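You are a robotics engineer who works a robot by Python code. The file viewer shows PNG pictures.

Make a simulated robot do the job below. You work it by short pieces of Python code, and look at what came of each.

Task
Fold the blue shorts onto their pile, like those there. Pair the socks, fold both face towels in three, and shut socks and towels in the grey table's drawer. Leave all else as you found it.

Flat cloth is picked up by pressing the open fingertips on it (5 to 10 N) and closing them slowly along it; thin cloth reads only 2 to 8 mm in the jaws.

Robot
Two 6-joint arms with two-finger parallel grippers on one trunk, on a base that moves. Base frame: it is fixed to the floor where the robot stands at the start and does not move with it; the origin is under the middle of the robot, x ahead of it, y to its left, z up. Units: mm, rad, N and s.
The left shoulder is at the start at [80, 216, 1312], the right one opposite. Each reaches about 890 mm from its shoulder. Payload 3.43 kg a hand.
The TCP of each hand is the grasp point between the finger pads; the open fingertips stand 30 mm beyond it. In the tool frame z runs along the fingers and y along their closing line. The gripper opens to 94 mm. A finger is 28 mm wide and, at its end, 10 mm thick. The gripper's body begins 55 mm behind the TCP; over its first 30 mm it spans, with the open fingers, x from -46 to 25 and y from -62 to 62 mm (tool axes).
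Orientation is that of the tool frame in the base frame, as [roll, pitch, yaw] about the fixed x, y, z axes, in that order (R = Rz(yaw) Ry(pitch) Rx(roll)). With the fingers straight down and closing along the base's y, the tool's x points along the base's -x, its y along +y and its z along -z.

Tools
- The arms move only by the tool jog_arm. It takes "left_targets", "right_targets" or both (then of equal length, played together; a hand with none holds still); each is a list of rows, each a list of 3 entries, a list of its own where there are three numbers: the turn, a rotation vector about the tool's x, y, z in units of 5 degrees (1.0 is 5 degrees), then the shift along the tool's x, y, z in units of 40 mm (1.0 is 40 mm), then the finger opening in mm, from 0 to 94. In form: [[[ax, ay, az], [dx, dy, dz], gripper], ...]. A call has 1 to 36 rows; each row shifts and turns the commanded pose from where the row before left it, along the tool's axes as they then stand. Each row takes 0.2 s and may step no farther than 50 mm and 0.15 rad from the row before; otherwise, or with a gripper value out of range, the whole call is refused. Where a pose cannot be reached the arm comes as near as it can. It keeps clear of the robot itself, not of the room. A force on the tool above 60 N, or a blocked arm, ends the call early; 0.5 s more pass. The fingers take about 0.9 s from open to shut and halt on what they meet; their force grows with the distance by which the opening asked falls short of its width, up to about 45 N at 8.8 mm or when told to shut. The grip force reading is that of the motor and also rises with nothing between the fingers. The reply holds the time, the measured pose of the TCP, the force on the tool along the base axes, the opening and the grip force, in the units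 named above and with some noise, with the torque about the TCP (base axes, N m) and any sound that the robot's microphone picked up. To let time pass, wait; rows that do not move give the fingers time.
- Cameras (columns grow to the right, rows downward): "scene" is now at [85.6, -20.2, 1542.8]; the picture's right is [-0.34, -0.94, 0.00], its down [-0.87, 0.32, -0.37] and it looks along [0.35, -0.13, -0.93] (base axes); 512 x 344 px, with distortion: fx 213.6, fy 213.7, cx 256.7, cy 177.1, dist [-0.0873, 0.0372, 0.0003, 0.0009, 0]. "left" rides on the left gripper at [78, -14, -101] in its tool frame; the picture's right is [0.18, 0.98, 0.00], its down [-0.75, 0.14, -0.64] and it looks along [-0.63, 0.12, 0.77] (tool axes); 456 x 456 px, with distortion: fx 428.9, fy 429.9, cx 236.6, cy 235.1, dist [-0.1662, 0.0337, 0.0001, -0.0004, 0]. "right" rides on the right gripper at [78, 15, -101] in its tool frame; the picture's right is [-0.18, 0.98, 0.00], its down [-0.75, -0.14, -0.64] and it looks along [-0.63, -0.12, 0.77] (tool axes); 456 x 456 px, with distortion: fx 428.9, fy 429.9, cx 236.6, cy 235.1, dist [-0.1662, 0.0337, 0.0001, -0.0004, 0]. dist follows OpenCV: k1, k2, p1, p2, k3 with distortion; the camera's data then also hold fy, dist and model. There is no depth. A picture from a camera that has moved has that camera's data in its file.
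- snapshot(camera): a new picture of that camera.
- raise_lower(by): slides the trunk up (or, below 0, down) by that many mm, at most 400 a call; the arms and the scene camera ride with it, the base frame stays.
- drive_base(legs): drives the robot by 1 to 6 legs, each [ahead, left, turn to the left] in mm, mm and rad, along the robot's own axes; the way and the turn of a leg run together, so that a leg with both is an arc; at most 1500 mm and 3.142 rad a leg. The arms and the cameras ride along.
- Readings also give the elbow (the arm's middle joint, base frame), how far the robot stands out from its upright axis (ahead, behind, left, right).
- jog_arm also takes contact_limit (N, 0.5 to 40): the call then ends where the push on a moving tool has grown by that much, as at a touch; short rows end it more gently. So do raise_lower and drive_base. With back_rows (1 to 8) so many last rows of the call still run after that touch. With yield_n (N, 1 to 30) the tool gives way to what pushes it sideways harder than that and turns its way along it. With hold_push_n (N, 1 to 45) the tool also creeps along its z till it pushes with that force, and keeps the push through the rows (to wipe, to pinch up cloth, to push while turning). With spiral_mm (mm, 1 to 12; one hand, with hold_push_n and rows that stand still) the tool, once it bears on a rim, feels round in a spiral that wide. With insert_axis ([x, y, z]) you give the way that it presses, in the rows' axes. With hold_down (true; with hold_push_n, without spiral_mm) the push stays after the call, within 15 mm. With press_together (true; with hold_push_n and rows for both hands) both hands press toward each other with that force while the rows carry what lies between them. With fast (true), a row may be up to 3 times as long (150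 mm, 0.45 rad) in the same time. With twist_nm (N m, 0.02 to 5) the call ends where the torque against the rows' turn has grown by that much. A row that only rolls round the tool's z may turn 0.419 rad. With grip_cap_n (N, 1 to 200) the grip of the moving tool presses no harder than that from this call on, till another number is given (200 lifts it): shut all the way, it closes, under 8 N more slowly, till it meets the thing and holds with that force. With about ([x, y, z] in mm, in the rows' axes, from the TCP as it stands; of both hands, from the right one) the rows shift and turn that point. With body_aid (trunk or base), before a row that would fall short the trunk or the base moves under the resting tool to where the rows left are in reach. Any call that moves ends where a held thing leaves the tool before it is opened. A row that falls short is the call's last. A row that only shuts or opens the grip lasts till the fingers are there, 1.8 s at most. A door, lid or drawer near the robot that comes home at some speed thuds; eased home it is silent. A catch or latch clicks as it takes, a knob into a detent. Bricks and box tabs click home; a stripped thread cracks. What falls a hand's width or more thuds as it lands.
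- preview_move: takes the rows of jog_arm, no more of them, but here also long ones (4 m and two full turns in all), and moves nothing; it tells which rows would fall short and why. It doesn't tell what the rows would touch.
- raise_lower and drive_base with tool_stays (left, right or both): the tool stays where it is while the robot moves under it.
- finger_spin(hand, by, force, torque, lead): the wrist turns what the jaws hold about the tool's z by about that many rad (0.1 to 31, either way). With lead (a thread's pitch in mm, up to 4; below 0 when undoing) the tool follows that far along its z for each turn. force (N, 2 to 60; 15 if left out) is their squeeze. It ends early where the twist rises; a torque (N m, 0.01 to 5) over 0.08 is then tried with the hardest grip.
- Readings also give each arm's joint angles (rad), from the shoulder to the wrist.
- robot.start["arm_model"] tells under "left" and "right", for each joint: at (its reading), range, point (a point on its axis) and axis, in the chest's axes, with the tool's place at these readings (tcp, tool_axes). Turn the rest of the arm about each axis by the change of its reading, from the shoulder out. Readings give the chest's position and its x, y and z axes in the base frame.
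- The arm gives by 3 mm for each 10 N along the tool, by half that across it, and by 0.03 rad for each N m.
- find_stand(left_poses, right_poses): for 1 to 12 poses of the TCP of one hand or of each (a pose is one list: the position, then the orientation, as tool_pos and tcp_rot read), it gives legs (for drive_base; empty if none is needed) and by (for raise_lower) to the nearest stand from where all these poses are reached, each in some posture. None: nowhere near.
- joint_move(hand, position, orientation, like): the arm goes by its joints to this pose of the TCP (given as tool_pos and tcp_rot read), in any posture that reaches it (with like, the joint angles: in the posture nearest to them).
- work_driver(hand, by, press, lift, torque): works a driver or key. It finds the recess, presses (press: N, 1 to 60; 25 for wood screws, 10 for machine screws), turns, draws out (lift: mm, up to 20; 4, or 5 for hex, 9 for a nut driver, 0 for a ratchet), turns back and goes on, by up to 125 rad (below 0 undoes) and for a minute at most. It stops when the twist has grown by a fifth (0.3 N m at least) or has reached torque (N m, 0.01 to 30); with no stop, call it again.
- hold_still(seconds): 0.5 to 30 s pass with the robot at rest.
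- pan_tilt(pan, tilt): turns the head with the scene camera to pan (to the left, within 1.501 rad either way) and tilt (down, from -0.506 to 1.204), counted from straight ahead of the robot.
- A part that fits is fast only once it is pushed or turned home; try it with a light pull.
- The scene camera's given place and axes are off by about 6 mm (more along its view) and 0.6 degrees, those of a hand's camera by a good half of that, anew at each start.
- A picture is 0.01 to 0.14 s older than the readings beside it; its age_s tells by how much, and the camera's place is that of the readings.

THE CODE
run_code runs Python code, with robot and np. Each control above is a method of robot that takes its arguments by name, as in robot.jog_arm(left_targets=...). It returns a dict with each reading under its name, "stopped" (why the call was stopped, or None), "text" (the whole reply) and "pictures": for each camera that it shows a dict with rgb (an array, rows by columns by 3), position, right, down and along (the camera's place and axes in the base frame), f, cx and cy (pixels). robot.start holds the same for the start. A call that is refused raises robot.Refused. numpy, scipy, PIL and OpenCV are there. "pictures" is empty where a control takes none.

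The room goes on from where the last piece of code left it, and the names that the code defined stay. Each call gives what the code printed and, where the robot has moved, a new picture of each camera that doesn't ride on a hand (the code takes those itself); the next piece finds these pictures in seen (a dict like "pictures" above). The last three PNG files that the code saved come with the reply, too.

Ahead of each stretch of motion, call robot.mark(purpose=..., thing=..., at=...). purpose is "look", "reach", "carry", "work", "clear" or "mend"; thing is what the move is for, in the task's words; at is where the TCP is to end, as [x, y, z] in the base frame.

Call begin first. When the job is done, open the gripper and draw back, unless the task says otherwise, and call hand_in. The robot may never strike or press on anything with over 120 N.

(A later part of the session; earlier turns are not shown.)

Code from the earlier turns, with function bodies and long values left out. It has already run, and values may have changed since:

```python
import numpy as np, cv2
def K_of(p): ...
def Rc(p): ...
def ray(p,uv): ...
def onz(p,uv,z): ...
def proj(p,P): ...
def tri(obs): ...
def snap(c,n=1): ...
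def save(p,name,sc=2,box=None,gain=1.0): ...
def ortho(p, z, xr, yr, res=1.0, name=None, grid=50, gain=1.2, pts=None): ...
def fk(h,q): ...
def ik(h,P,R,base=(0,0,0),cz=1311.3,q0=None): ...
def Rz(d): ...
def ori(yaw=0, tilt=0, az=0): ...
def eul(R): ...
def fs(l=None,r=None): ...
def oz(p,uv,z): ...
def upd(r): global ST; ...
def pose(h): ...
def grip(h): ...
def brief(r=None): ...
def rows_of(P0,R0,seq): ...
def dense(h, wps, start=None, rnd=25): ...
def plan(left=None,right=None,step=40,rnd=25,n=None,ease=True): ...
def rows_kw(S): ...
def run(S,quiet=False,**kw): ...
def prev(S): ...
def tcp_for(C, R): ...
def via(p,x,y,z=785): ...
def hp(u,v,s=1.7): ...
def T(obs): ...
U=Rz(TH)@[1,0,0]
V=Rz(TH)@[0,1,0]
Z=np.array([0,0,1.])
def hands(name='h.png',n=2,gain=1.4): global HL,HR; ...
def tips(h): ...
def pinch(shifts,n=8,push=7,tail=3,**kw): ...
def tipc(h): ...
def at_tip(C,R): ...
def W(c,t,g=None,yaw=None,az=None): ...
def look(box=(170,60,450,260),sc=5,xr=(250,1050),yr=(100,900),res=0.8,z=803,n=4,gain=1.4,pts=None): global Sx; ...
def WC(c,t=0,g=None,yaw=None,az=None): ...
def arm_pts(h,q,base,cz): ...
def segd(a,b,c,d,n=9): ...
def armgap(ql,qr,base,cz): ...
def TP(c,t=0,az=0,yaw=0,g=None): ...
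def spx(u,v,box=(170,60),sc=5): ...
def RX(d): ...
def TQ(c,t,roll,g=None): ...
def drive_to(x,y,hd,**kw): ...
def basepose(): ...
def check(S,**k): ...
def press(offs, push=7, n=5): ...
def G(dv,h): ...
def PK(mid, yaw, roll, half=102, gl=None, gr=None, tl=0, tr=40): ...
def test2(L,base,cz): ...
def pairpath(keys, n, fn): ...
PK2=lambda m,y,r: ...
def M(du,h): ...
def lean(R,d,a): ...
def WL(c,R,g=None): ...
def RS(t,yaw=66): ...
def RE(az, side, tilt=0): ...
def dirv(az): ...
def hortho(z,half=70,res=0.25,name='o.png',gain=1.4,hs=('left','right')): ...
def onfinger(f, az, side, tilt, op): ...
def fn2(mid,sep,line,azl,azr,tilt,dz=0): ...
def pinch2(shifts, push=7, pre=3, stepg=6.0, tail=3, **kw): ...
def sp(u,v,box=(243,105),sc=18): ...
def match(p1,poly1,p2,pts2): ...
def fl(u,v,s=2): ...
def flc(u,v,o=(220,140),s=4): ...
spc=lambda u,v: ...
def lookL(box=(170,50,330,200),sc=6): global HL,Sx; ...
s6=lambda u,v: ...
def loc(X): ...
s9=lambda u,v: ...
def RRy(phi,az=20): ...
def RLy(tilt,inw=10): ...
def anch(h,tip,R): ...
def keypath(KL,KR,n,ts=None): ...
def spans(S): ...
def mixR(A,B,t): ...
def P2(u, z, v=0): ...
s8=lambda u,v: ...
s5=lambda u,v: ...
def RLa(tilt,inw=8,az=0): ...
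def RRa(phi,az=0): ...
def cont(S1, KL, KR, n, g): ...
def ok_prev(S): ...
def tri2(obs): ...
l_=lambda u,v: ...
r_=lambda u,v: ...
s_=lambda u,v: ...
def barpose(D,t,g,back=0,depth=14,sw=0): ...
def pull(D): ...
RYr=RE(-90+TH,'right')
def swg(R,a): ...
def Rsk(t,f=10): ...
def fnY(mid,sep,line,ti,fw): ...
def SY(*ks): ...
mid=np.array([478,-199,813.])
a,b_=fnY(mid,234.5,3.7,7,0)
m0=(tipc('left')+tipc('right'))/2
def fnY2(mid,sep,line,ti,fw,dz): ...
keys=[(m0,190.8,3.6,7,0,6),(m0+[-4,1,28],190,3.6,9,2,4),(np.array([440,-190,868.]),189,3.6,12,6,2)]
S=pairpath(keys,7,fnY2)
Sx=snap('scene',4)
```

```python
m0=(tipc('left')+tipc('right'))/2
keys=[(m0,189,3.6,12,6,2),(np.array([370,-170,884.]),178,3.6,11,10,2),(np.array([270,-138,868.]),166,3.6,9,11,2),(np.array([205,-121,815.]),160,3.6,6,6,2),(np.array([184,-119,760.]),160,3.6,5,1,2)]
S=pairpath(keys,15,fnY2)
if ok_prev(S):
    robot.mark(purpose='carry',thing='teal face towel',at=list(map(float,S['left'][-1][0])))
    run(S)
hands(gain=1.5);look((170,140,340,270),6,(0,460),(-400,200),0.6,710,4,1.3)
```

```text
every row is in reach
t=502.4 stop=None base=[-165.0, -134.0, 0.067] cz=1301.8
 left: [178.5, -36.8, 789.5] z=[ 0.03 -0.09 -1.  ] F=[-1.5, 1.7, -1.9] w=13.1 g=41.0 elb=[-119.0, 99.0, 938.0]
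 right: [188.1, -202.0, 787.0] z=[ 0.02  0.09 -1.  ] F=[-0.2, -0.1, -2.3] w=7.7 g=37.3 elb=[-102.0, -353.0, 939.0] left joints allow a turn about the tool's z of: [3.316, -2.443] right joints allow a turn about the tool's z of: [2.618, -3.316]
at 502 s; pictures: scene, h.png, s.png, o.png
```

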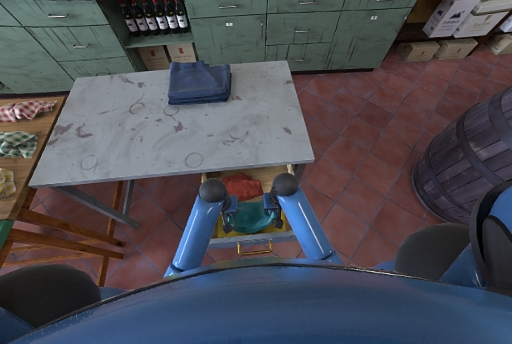

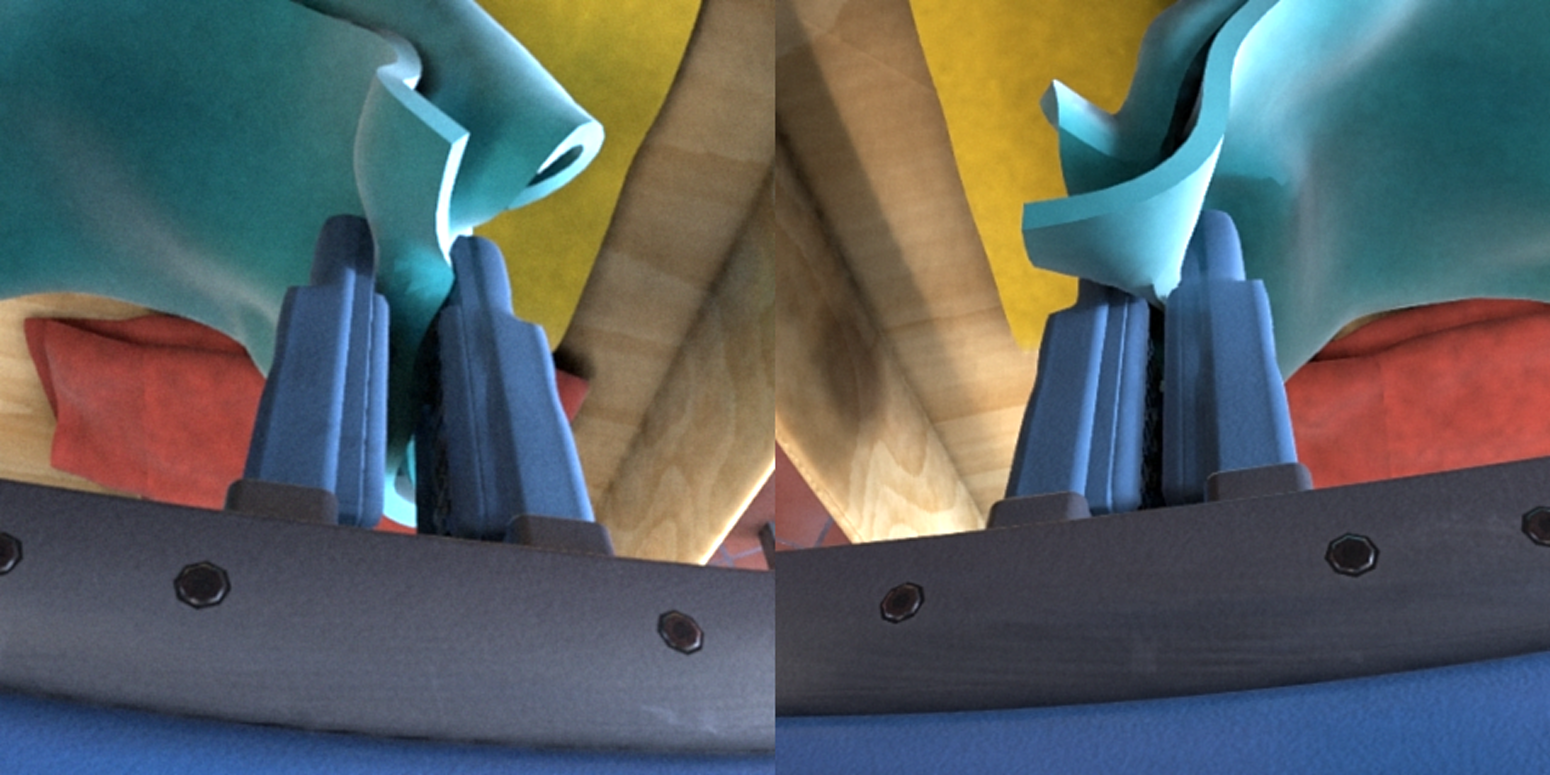

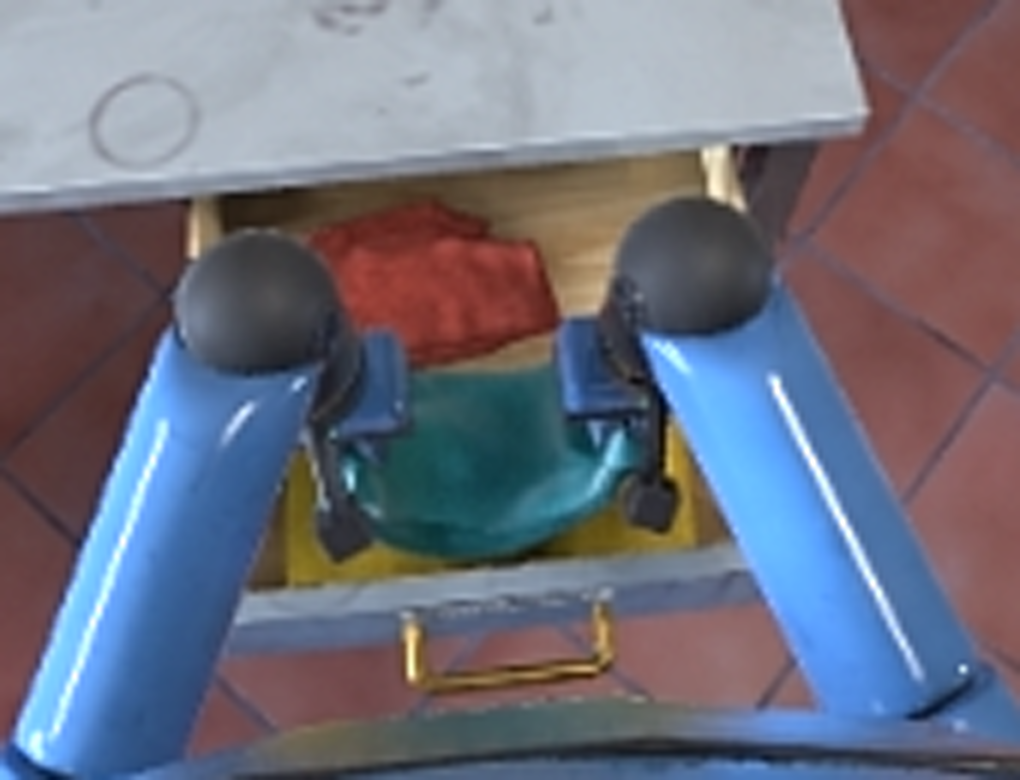

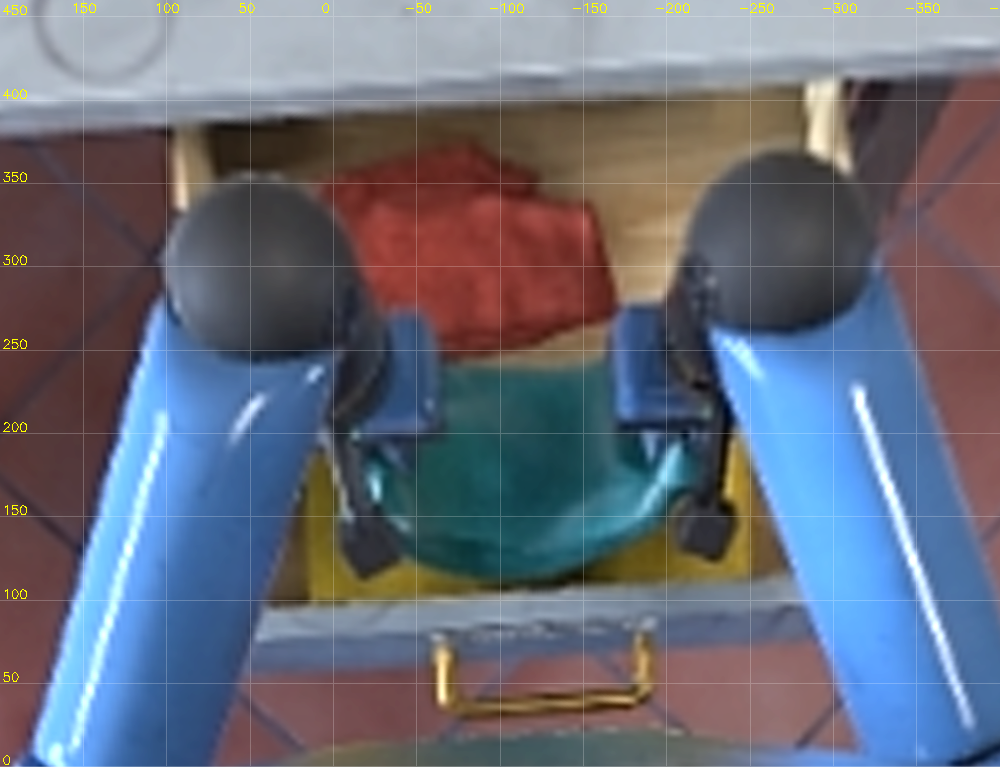

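```python
m0=(tipc('left')+tipc('right'))/2
keys=[(m0,160,3.6,5,1,2),(np.array([181,-119,742.]),164,3.6,5,0,2),(np.array([179,-119,725.]),177,3.6,4,0,3),(np.array([178,-119,712.]),186,3.6,3,0,4),(np.array([178,-119,706.]),188,3.6,2,0,4)]
S=pairpath(keys,8,fnY2)
robot.mark(purpose='carry',thing='teal face towel',at=list(map(float,S['left'][-1][0])))
run(S)
print(tipc('left'),tipc('right'))
hands(gain=1.5);look((170,140,340,270),6,(0,460),(-400,200),0.6,705,4,1.3)
```

```text
t=504.6 stop=None base=[-165.0, -134.0, 0.067] cz=1301.8
 left: [172.1, -23.9, 737.7] z=[ 0.   -0.03 -1.  ] F=[-0.4, 1.0, 0.1] w=13.1 g=40.9 elb=[-126.0, 101.0, 939.0]
 right: [183.7, -214.3, 734.8] z=[-0.    0.03 -1.  ] F=[1.2, 1.7, 1.4] w=7.2 g=36.2 elb=[-106.0, -355.0, 939.0] left joints allow a turn about the tool's z of: [3.316, -2.443] right joints allow a turn about the tool's z of: [2.618, -3.316]
[172.21912803 -24.84201501 707.71503016] [ 183.64072455 -213.35423376  704.81497019]
at 505 s; pictures: scene, h.png, s.png, o.png
```

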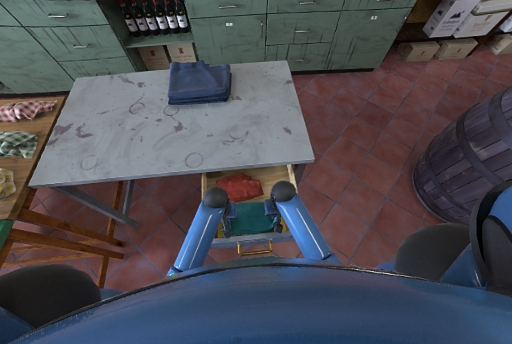

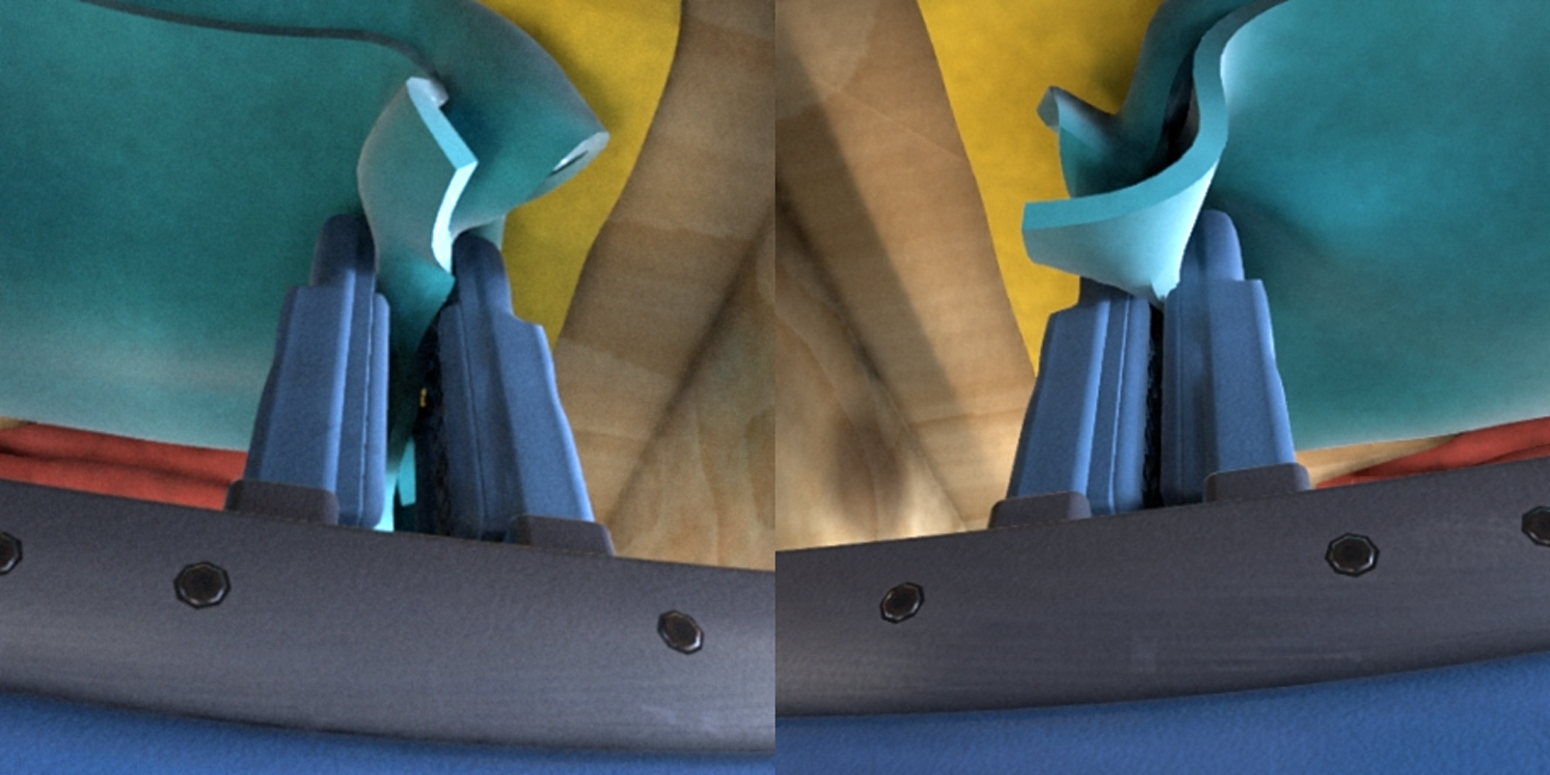

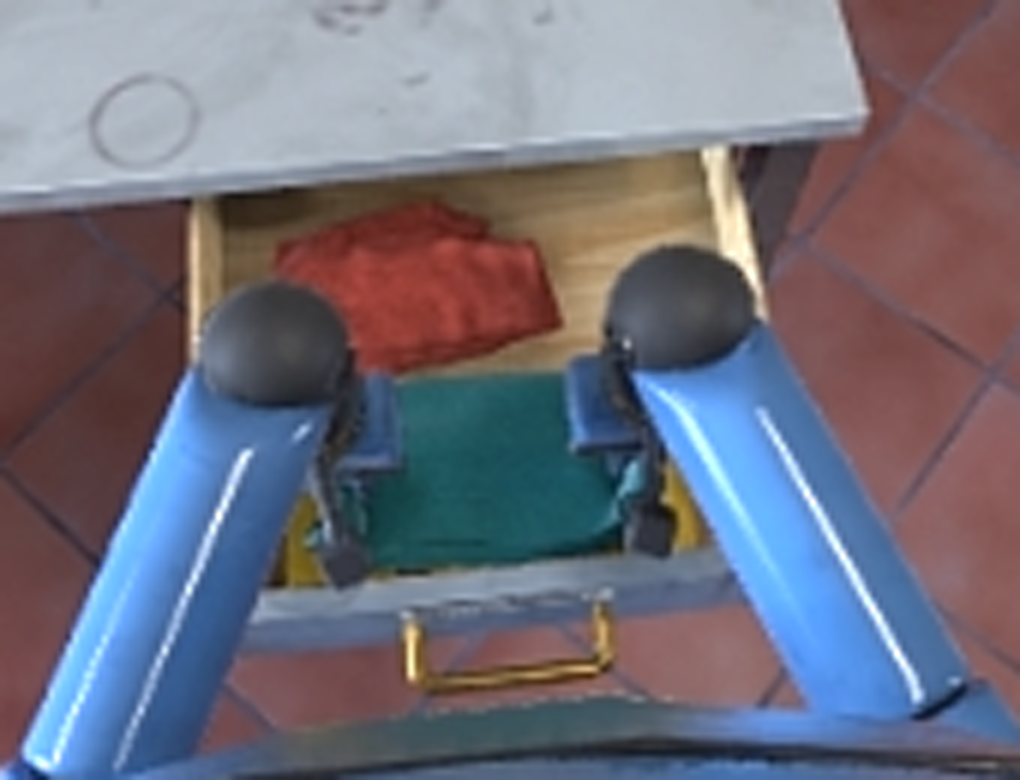

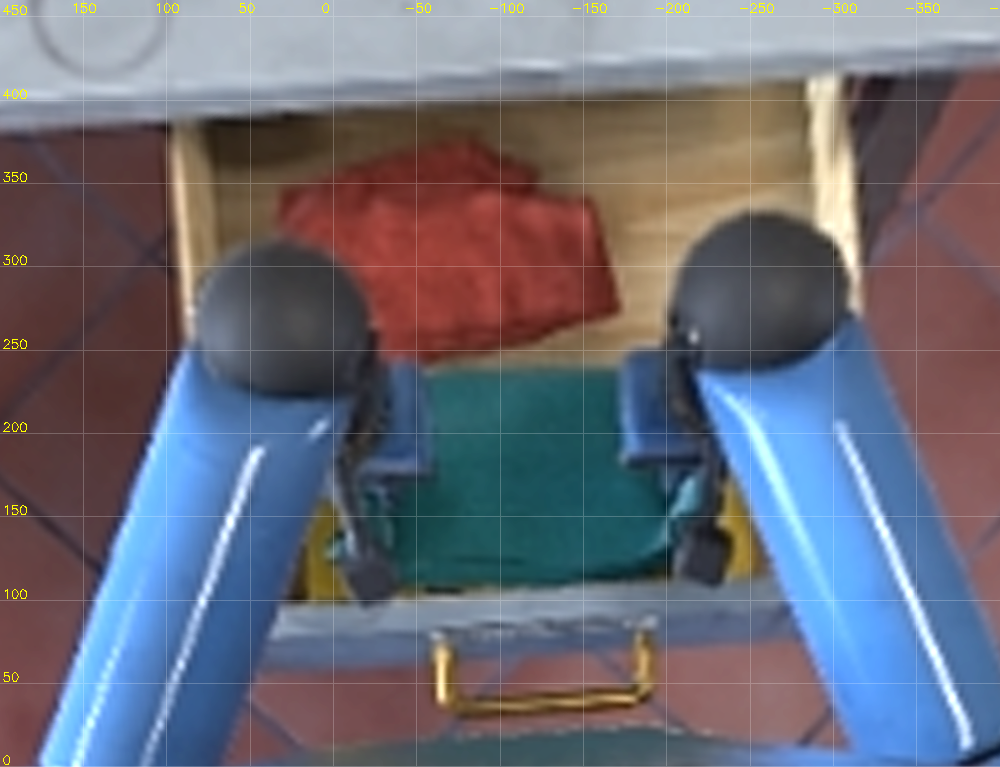

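```python
m0=(tipc('left')+tipc('right'))/2
S={'left':[],'right':[]}
for g,sh,dz in[(24,2,3),(38,8,6),(52,15,8),(66,22,10),(66,24,15),(66,24,28),(66,24,42),(66,24,50)]:
    a,b_=fnY2(m0+Z*dz,188.5+2*sh,3.6,1,0,3);S['left'].append((a[0],a[1],g));S['right'].append((b_[0],b_[1],g))
robot.mark(purpose='clear',thing='teal face towel',at=list(map(float,S['left'][-1][0])))
r=run(S)
print(tipc('left'),tipc('right'))
hands(gain=1.5);hortho(703,100,0.29,gain=1.5);Sx=snap('scene',4);save(Sx,'s.png',6,(170,140,340,270),gain=1.3)
```

```text
t=506.5 stop=None base=[-165.0, -134.0, 0.067] cz=1301.7
 left: [170.7, 0.2, 787.7] z=[-0.   -0.02 -1.  ] F=[-1.6, 2.9, 0.0] w=65.8 g=0.1 elb=[-129.0, 101.0, 939.0]
 right: [185.4, -238.1, 784.3] z=[-0.    0.02 -1.  ] F=[-0.6, 0.3, -0.4] w=65.8 g=0.1 elb=[-110.0, -353.0, 940.0] left joints allow a turn about the tool's z of: [3.316, -2.618] right joints allow a turn about the tool's z of: [2.618, -3.316]
[ 1.70678074e+02 -3.90388456e-01  7.57705818e+02] [ 185.35896015 -237.42352179  754.30765609]
at 507 s; pictures: scene, h.png, o.png, s.png
```

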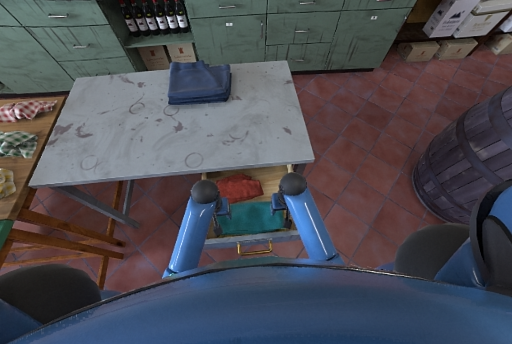

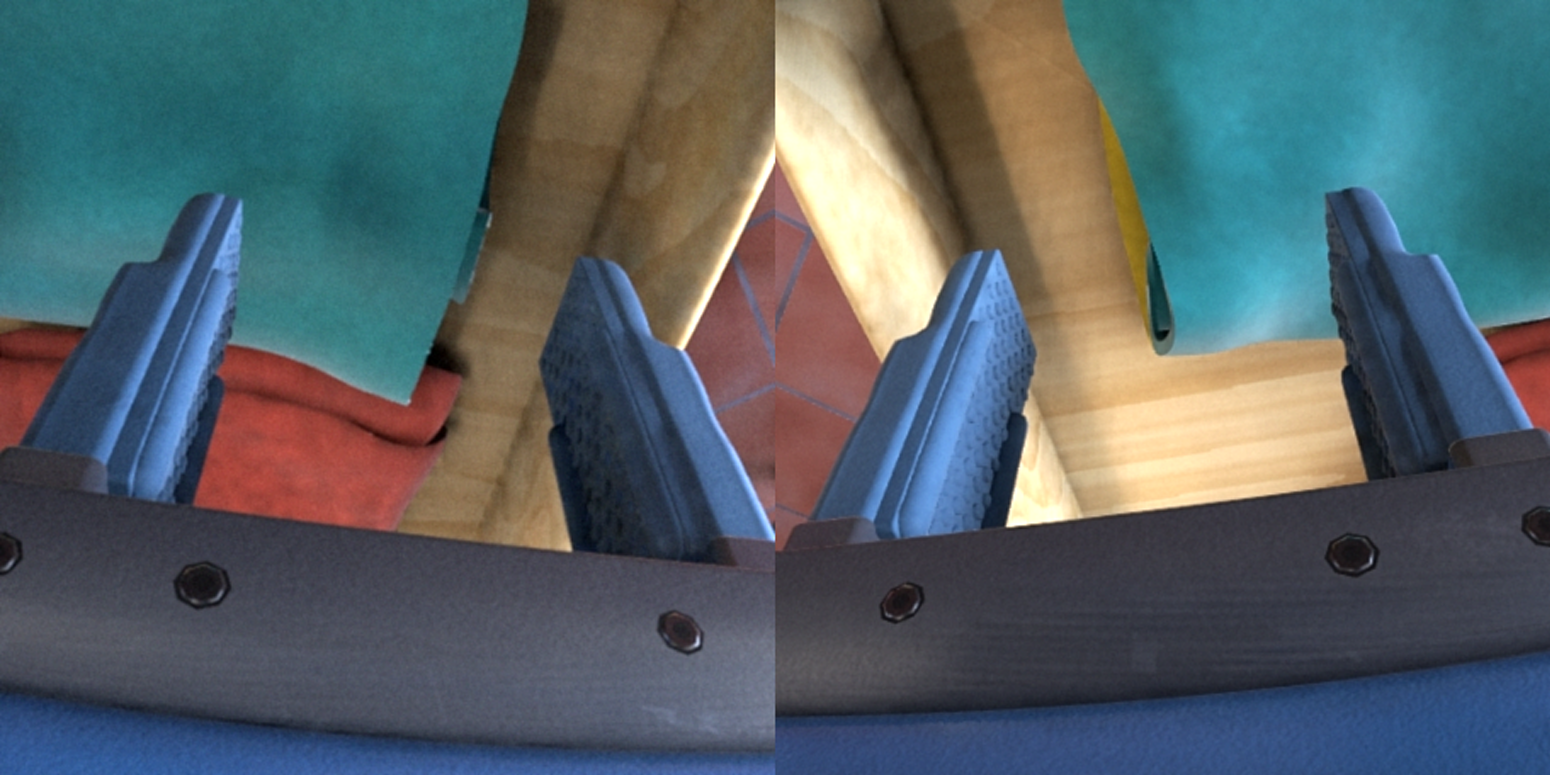

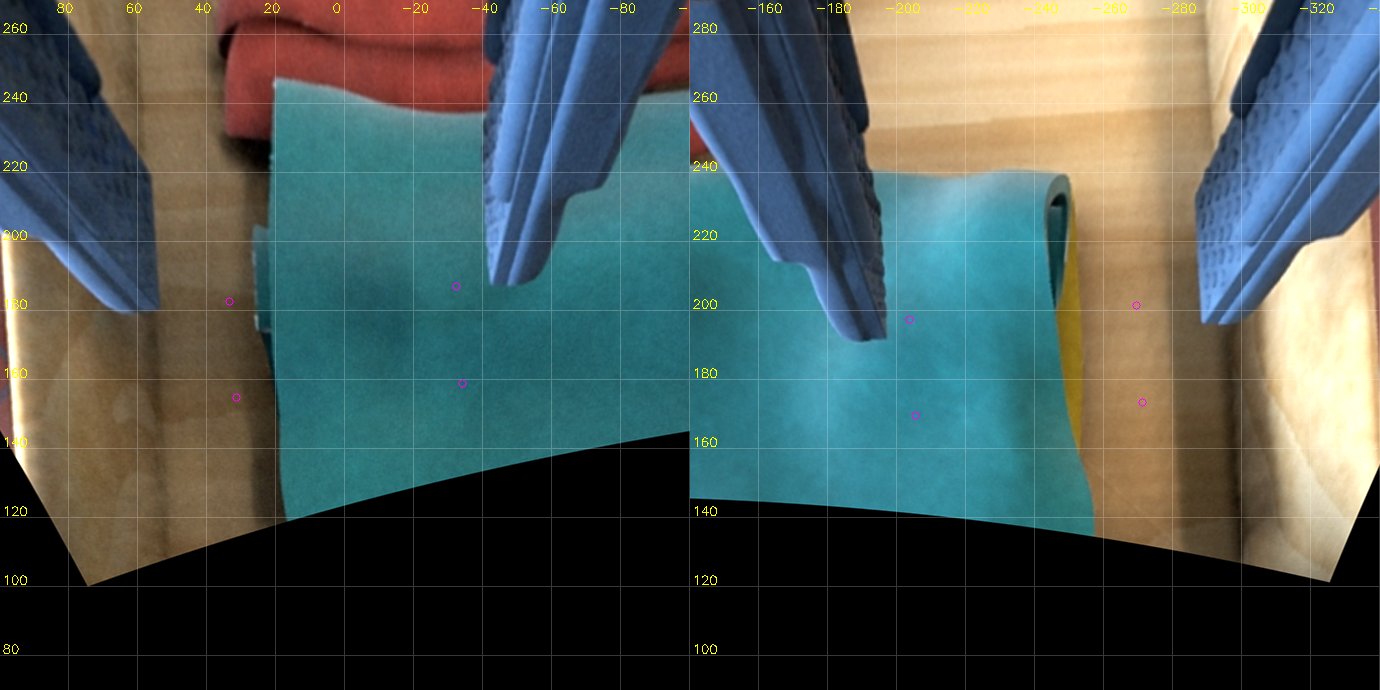

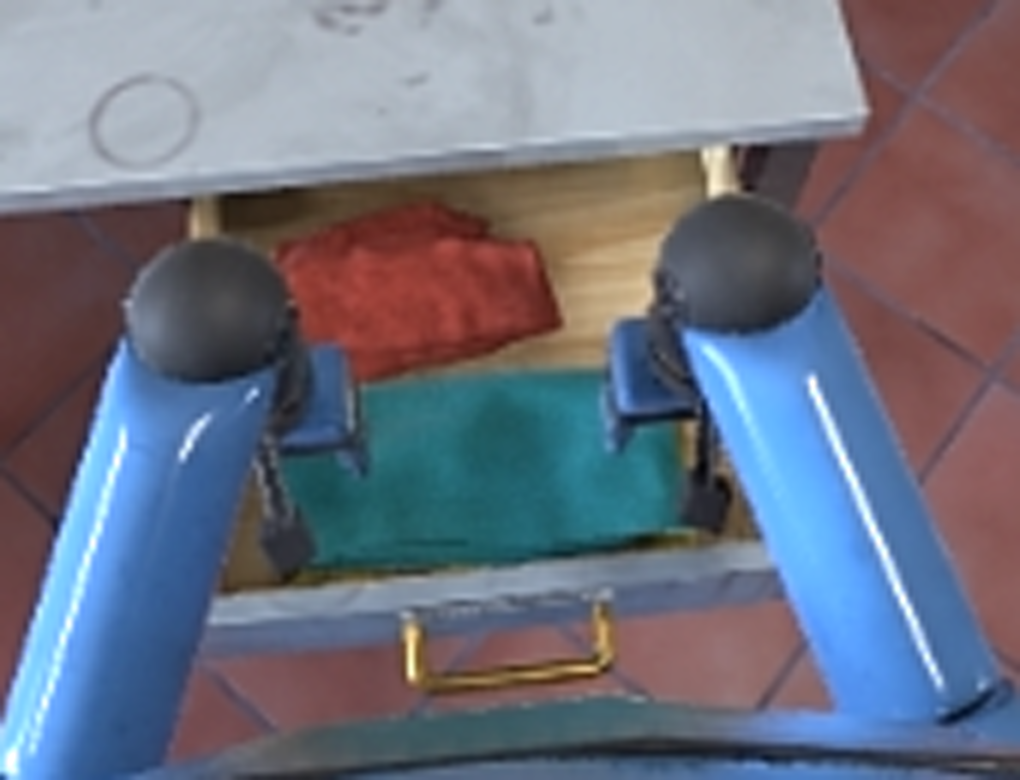

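```python
S=plan(left=[WL(tipc('left')+[5,15,60],pose('left')[1],66),WL(np.array([215,150,885.]),lean(RE(80,'left'),U,22),66)],
       right=[WL(tipc('right')+[-10,-8,45],pose('right')[1],66),WL(np.array([110,-275,815.]),lean(RYr,U,14),66)],step=30,rnd=40)
if ok_prev(S):
    robot.mark(purpose='reach',thing="grey table's drawer",at=list(map(float,S['right'][-1][0])))
    run(S)
hands(gain=1.5);look((170,140,340,270),6,(40,420),(-340,120),0.45,703,6,1.3)
```

```text
left hand would fall short: row 3 (row 3: joint 5 at its end (1 is at the shoulder); short by 6.0 mm and 0.0 rad; another posture of the arm reaches the last pose; with body_aid the robot looks for a place from which the rows are in reach)
at 507 s; pictures: scene, h.png, s.png, o.png
```

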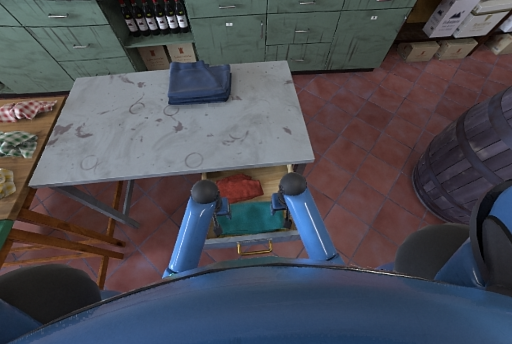

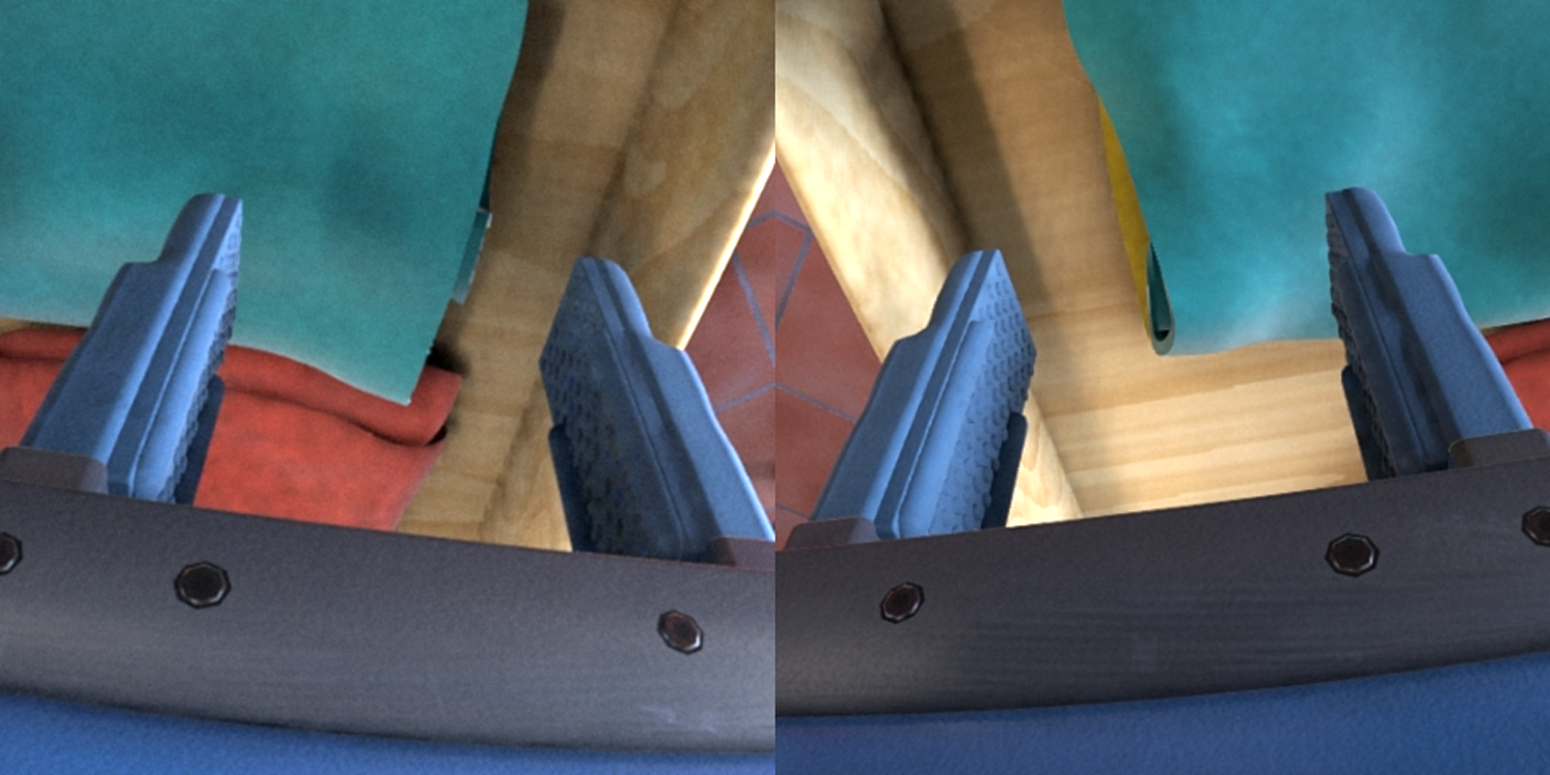

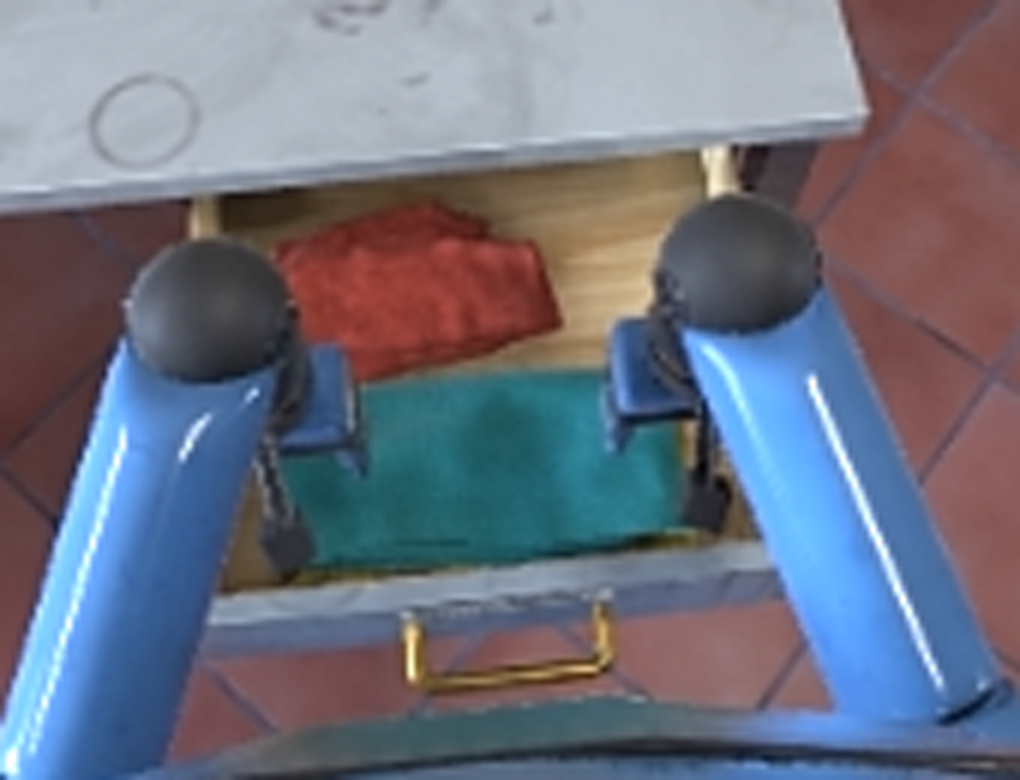

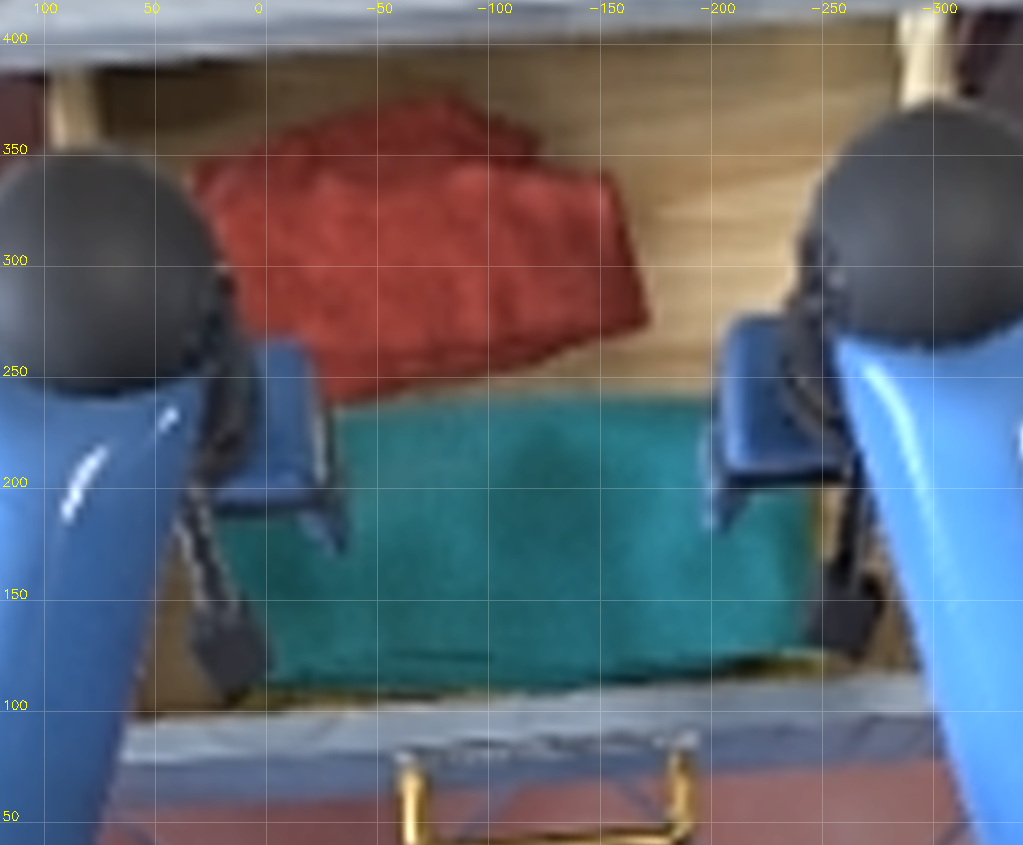

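```python
S=plan(left=[WL(tipc('left')+[12,15,55],lean(pose('left')[1],U,9),66),WL(np.array([225,160,875.]),lean(RE(80,'left'),U,24),66)],
       right=[WL(tipc('right')+[-3,-15,42],lean(RE(-60,'right'),U,6),66),WL(np.array([150,-280,805.]),lean(RE(-8,'right'),U,12),66)],step=36,rnd=40)
ok=ok_prev(S)
if ok:
    robot.mark(purpose='reach',thing="grey table's drawer",at=list(map(float,S['right'][-1][0])))
    run(S)
    HR=snap('right',4);cv2.imwrite('h.png',cv2.resize(np.clip(HR['rgb']*1.4,0,255).astype(np.uint8),None,fx=2.4,fy=2.4,interpolation=cv2.INTER_CUBIC)[:,:,::-1])
    look((170,140,340,270),6,(40,420),(-340,120),0.45,703,6,1.3)
```

```text
every row is in reach
t=510.0 stop=None base=[-165.0, -134.0, 0.067] cz=1301.7
 left: [212.9, 159.1, 902.9] z=[ 0.41  0.03 -0.91] F=[-0.2, 1.0, -0.4] w=65.8 g=0.0 elb=[-144.0, 78.0, 941.0]
 right: [144.0, -280.3, 834.3] z=[ 0.21  0.01 -0.98] F=[0.1, 0.2, -0.2] w=65.8 g=0.1 elb=[-194.0, -379.0, 960.0] left joints allow a turn about the tool's z of: [2.443, -3.316] right joints allow a turn about the tool's z of: [4.014, -1.745]
at 510 s; pictures: scene, h.png, s.png, o.png
```

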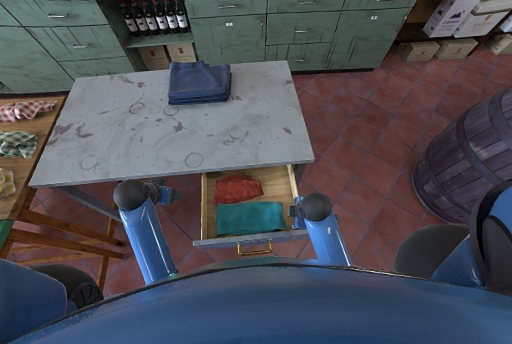

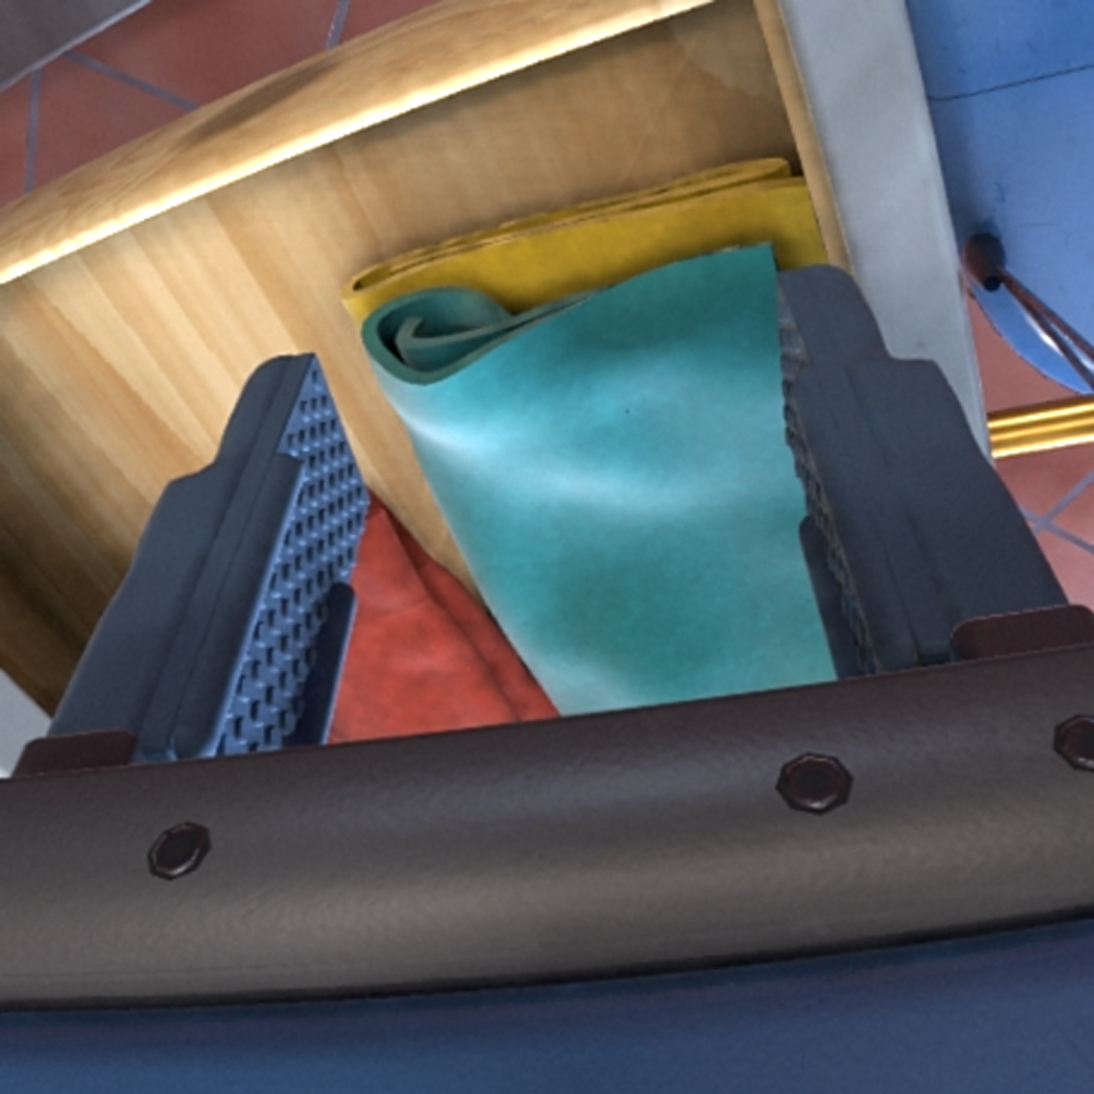

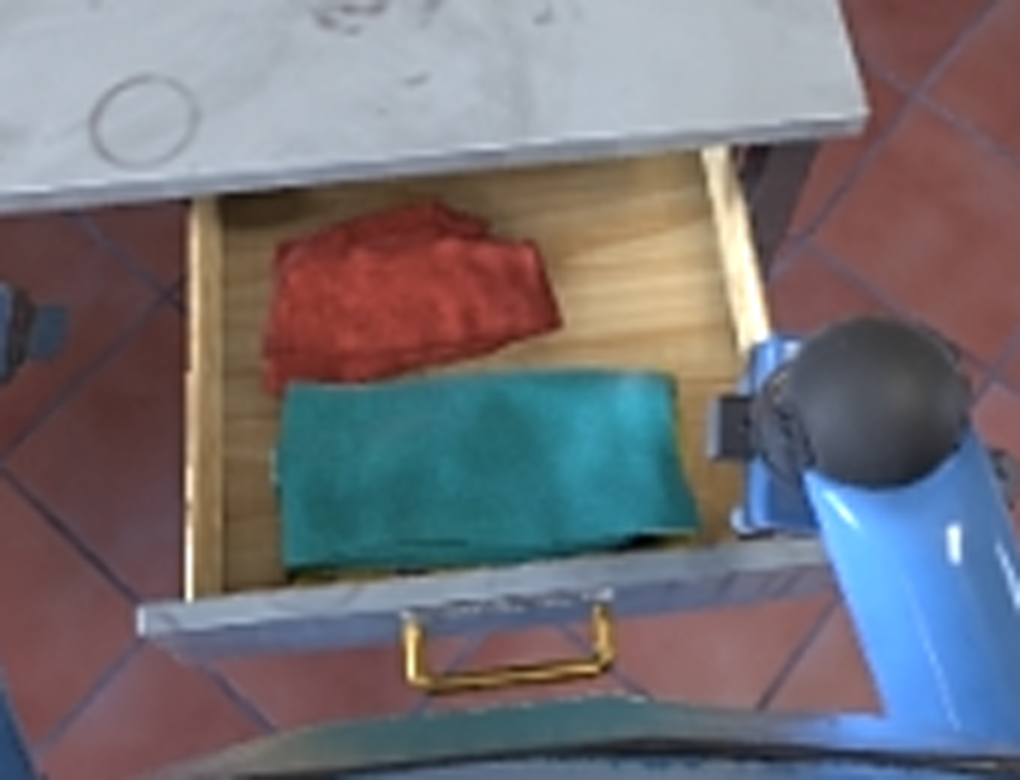

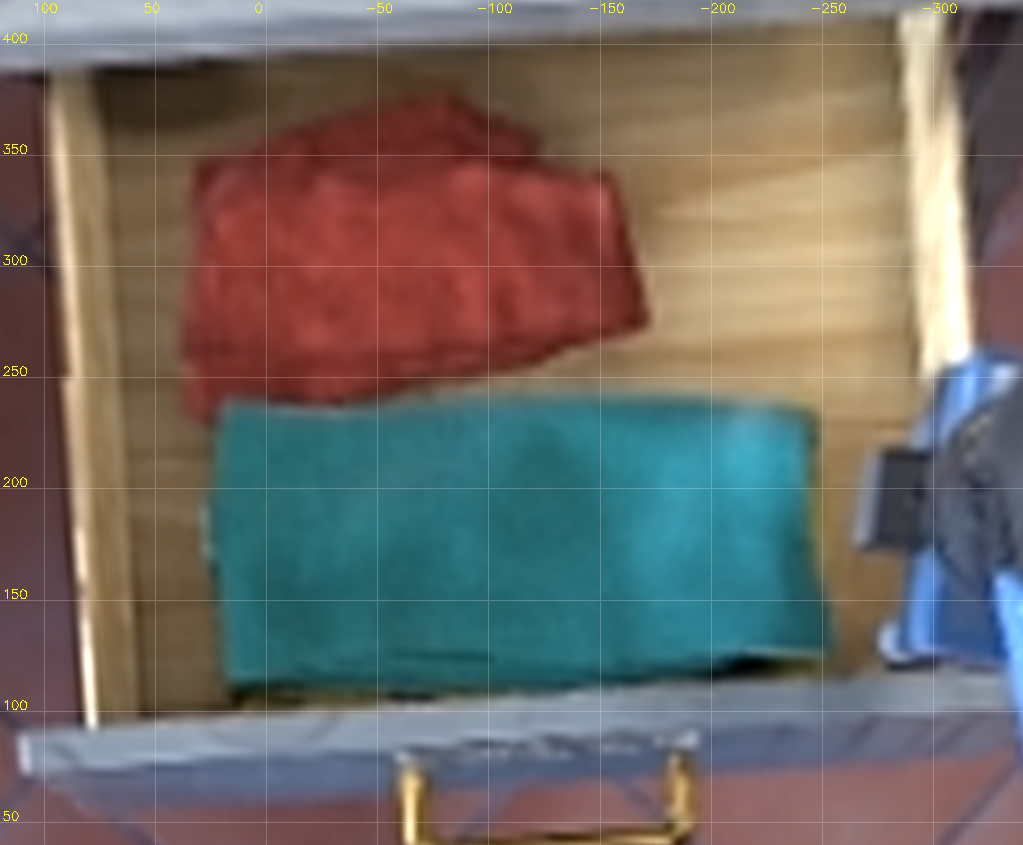

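```python
HRb=snap('right',10)
im=np.clip(HRb['rgb'][80:220,130:350].astype(float)/255,0,1)**0.6*300
cv2.imwrite('h.png',cv2.resize(np.clip(im,0,255).astype(np.uint8),None,fx=6,fy=6,interpolation=cv2.INTER_CUBIC)[:,:,::-1])
ortho(HRb,697,(80,280),(-310,-130),0.2,'o.png',grid=20,gain=1.6)
Sx=snap('scene',12);im=np.clip(Sx['rgb'][190:245,250:300].astype(float)/255,0,1)**0.6*300
cv2.imwrite('s.png',cv2.resize(np.clip(im,0,255).astype(np.uint8),None,fx=16,fy=16,interpolation=cv2.INTER_CUBIC)[:,:,::-1])
print(HRb['position'],HR['position'])
```

```text
[  98.4 -356.1  927.8] [  98.4 -356.1  927.8]
at 510 s; pictures: h.png, o.png, s.png
```

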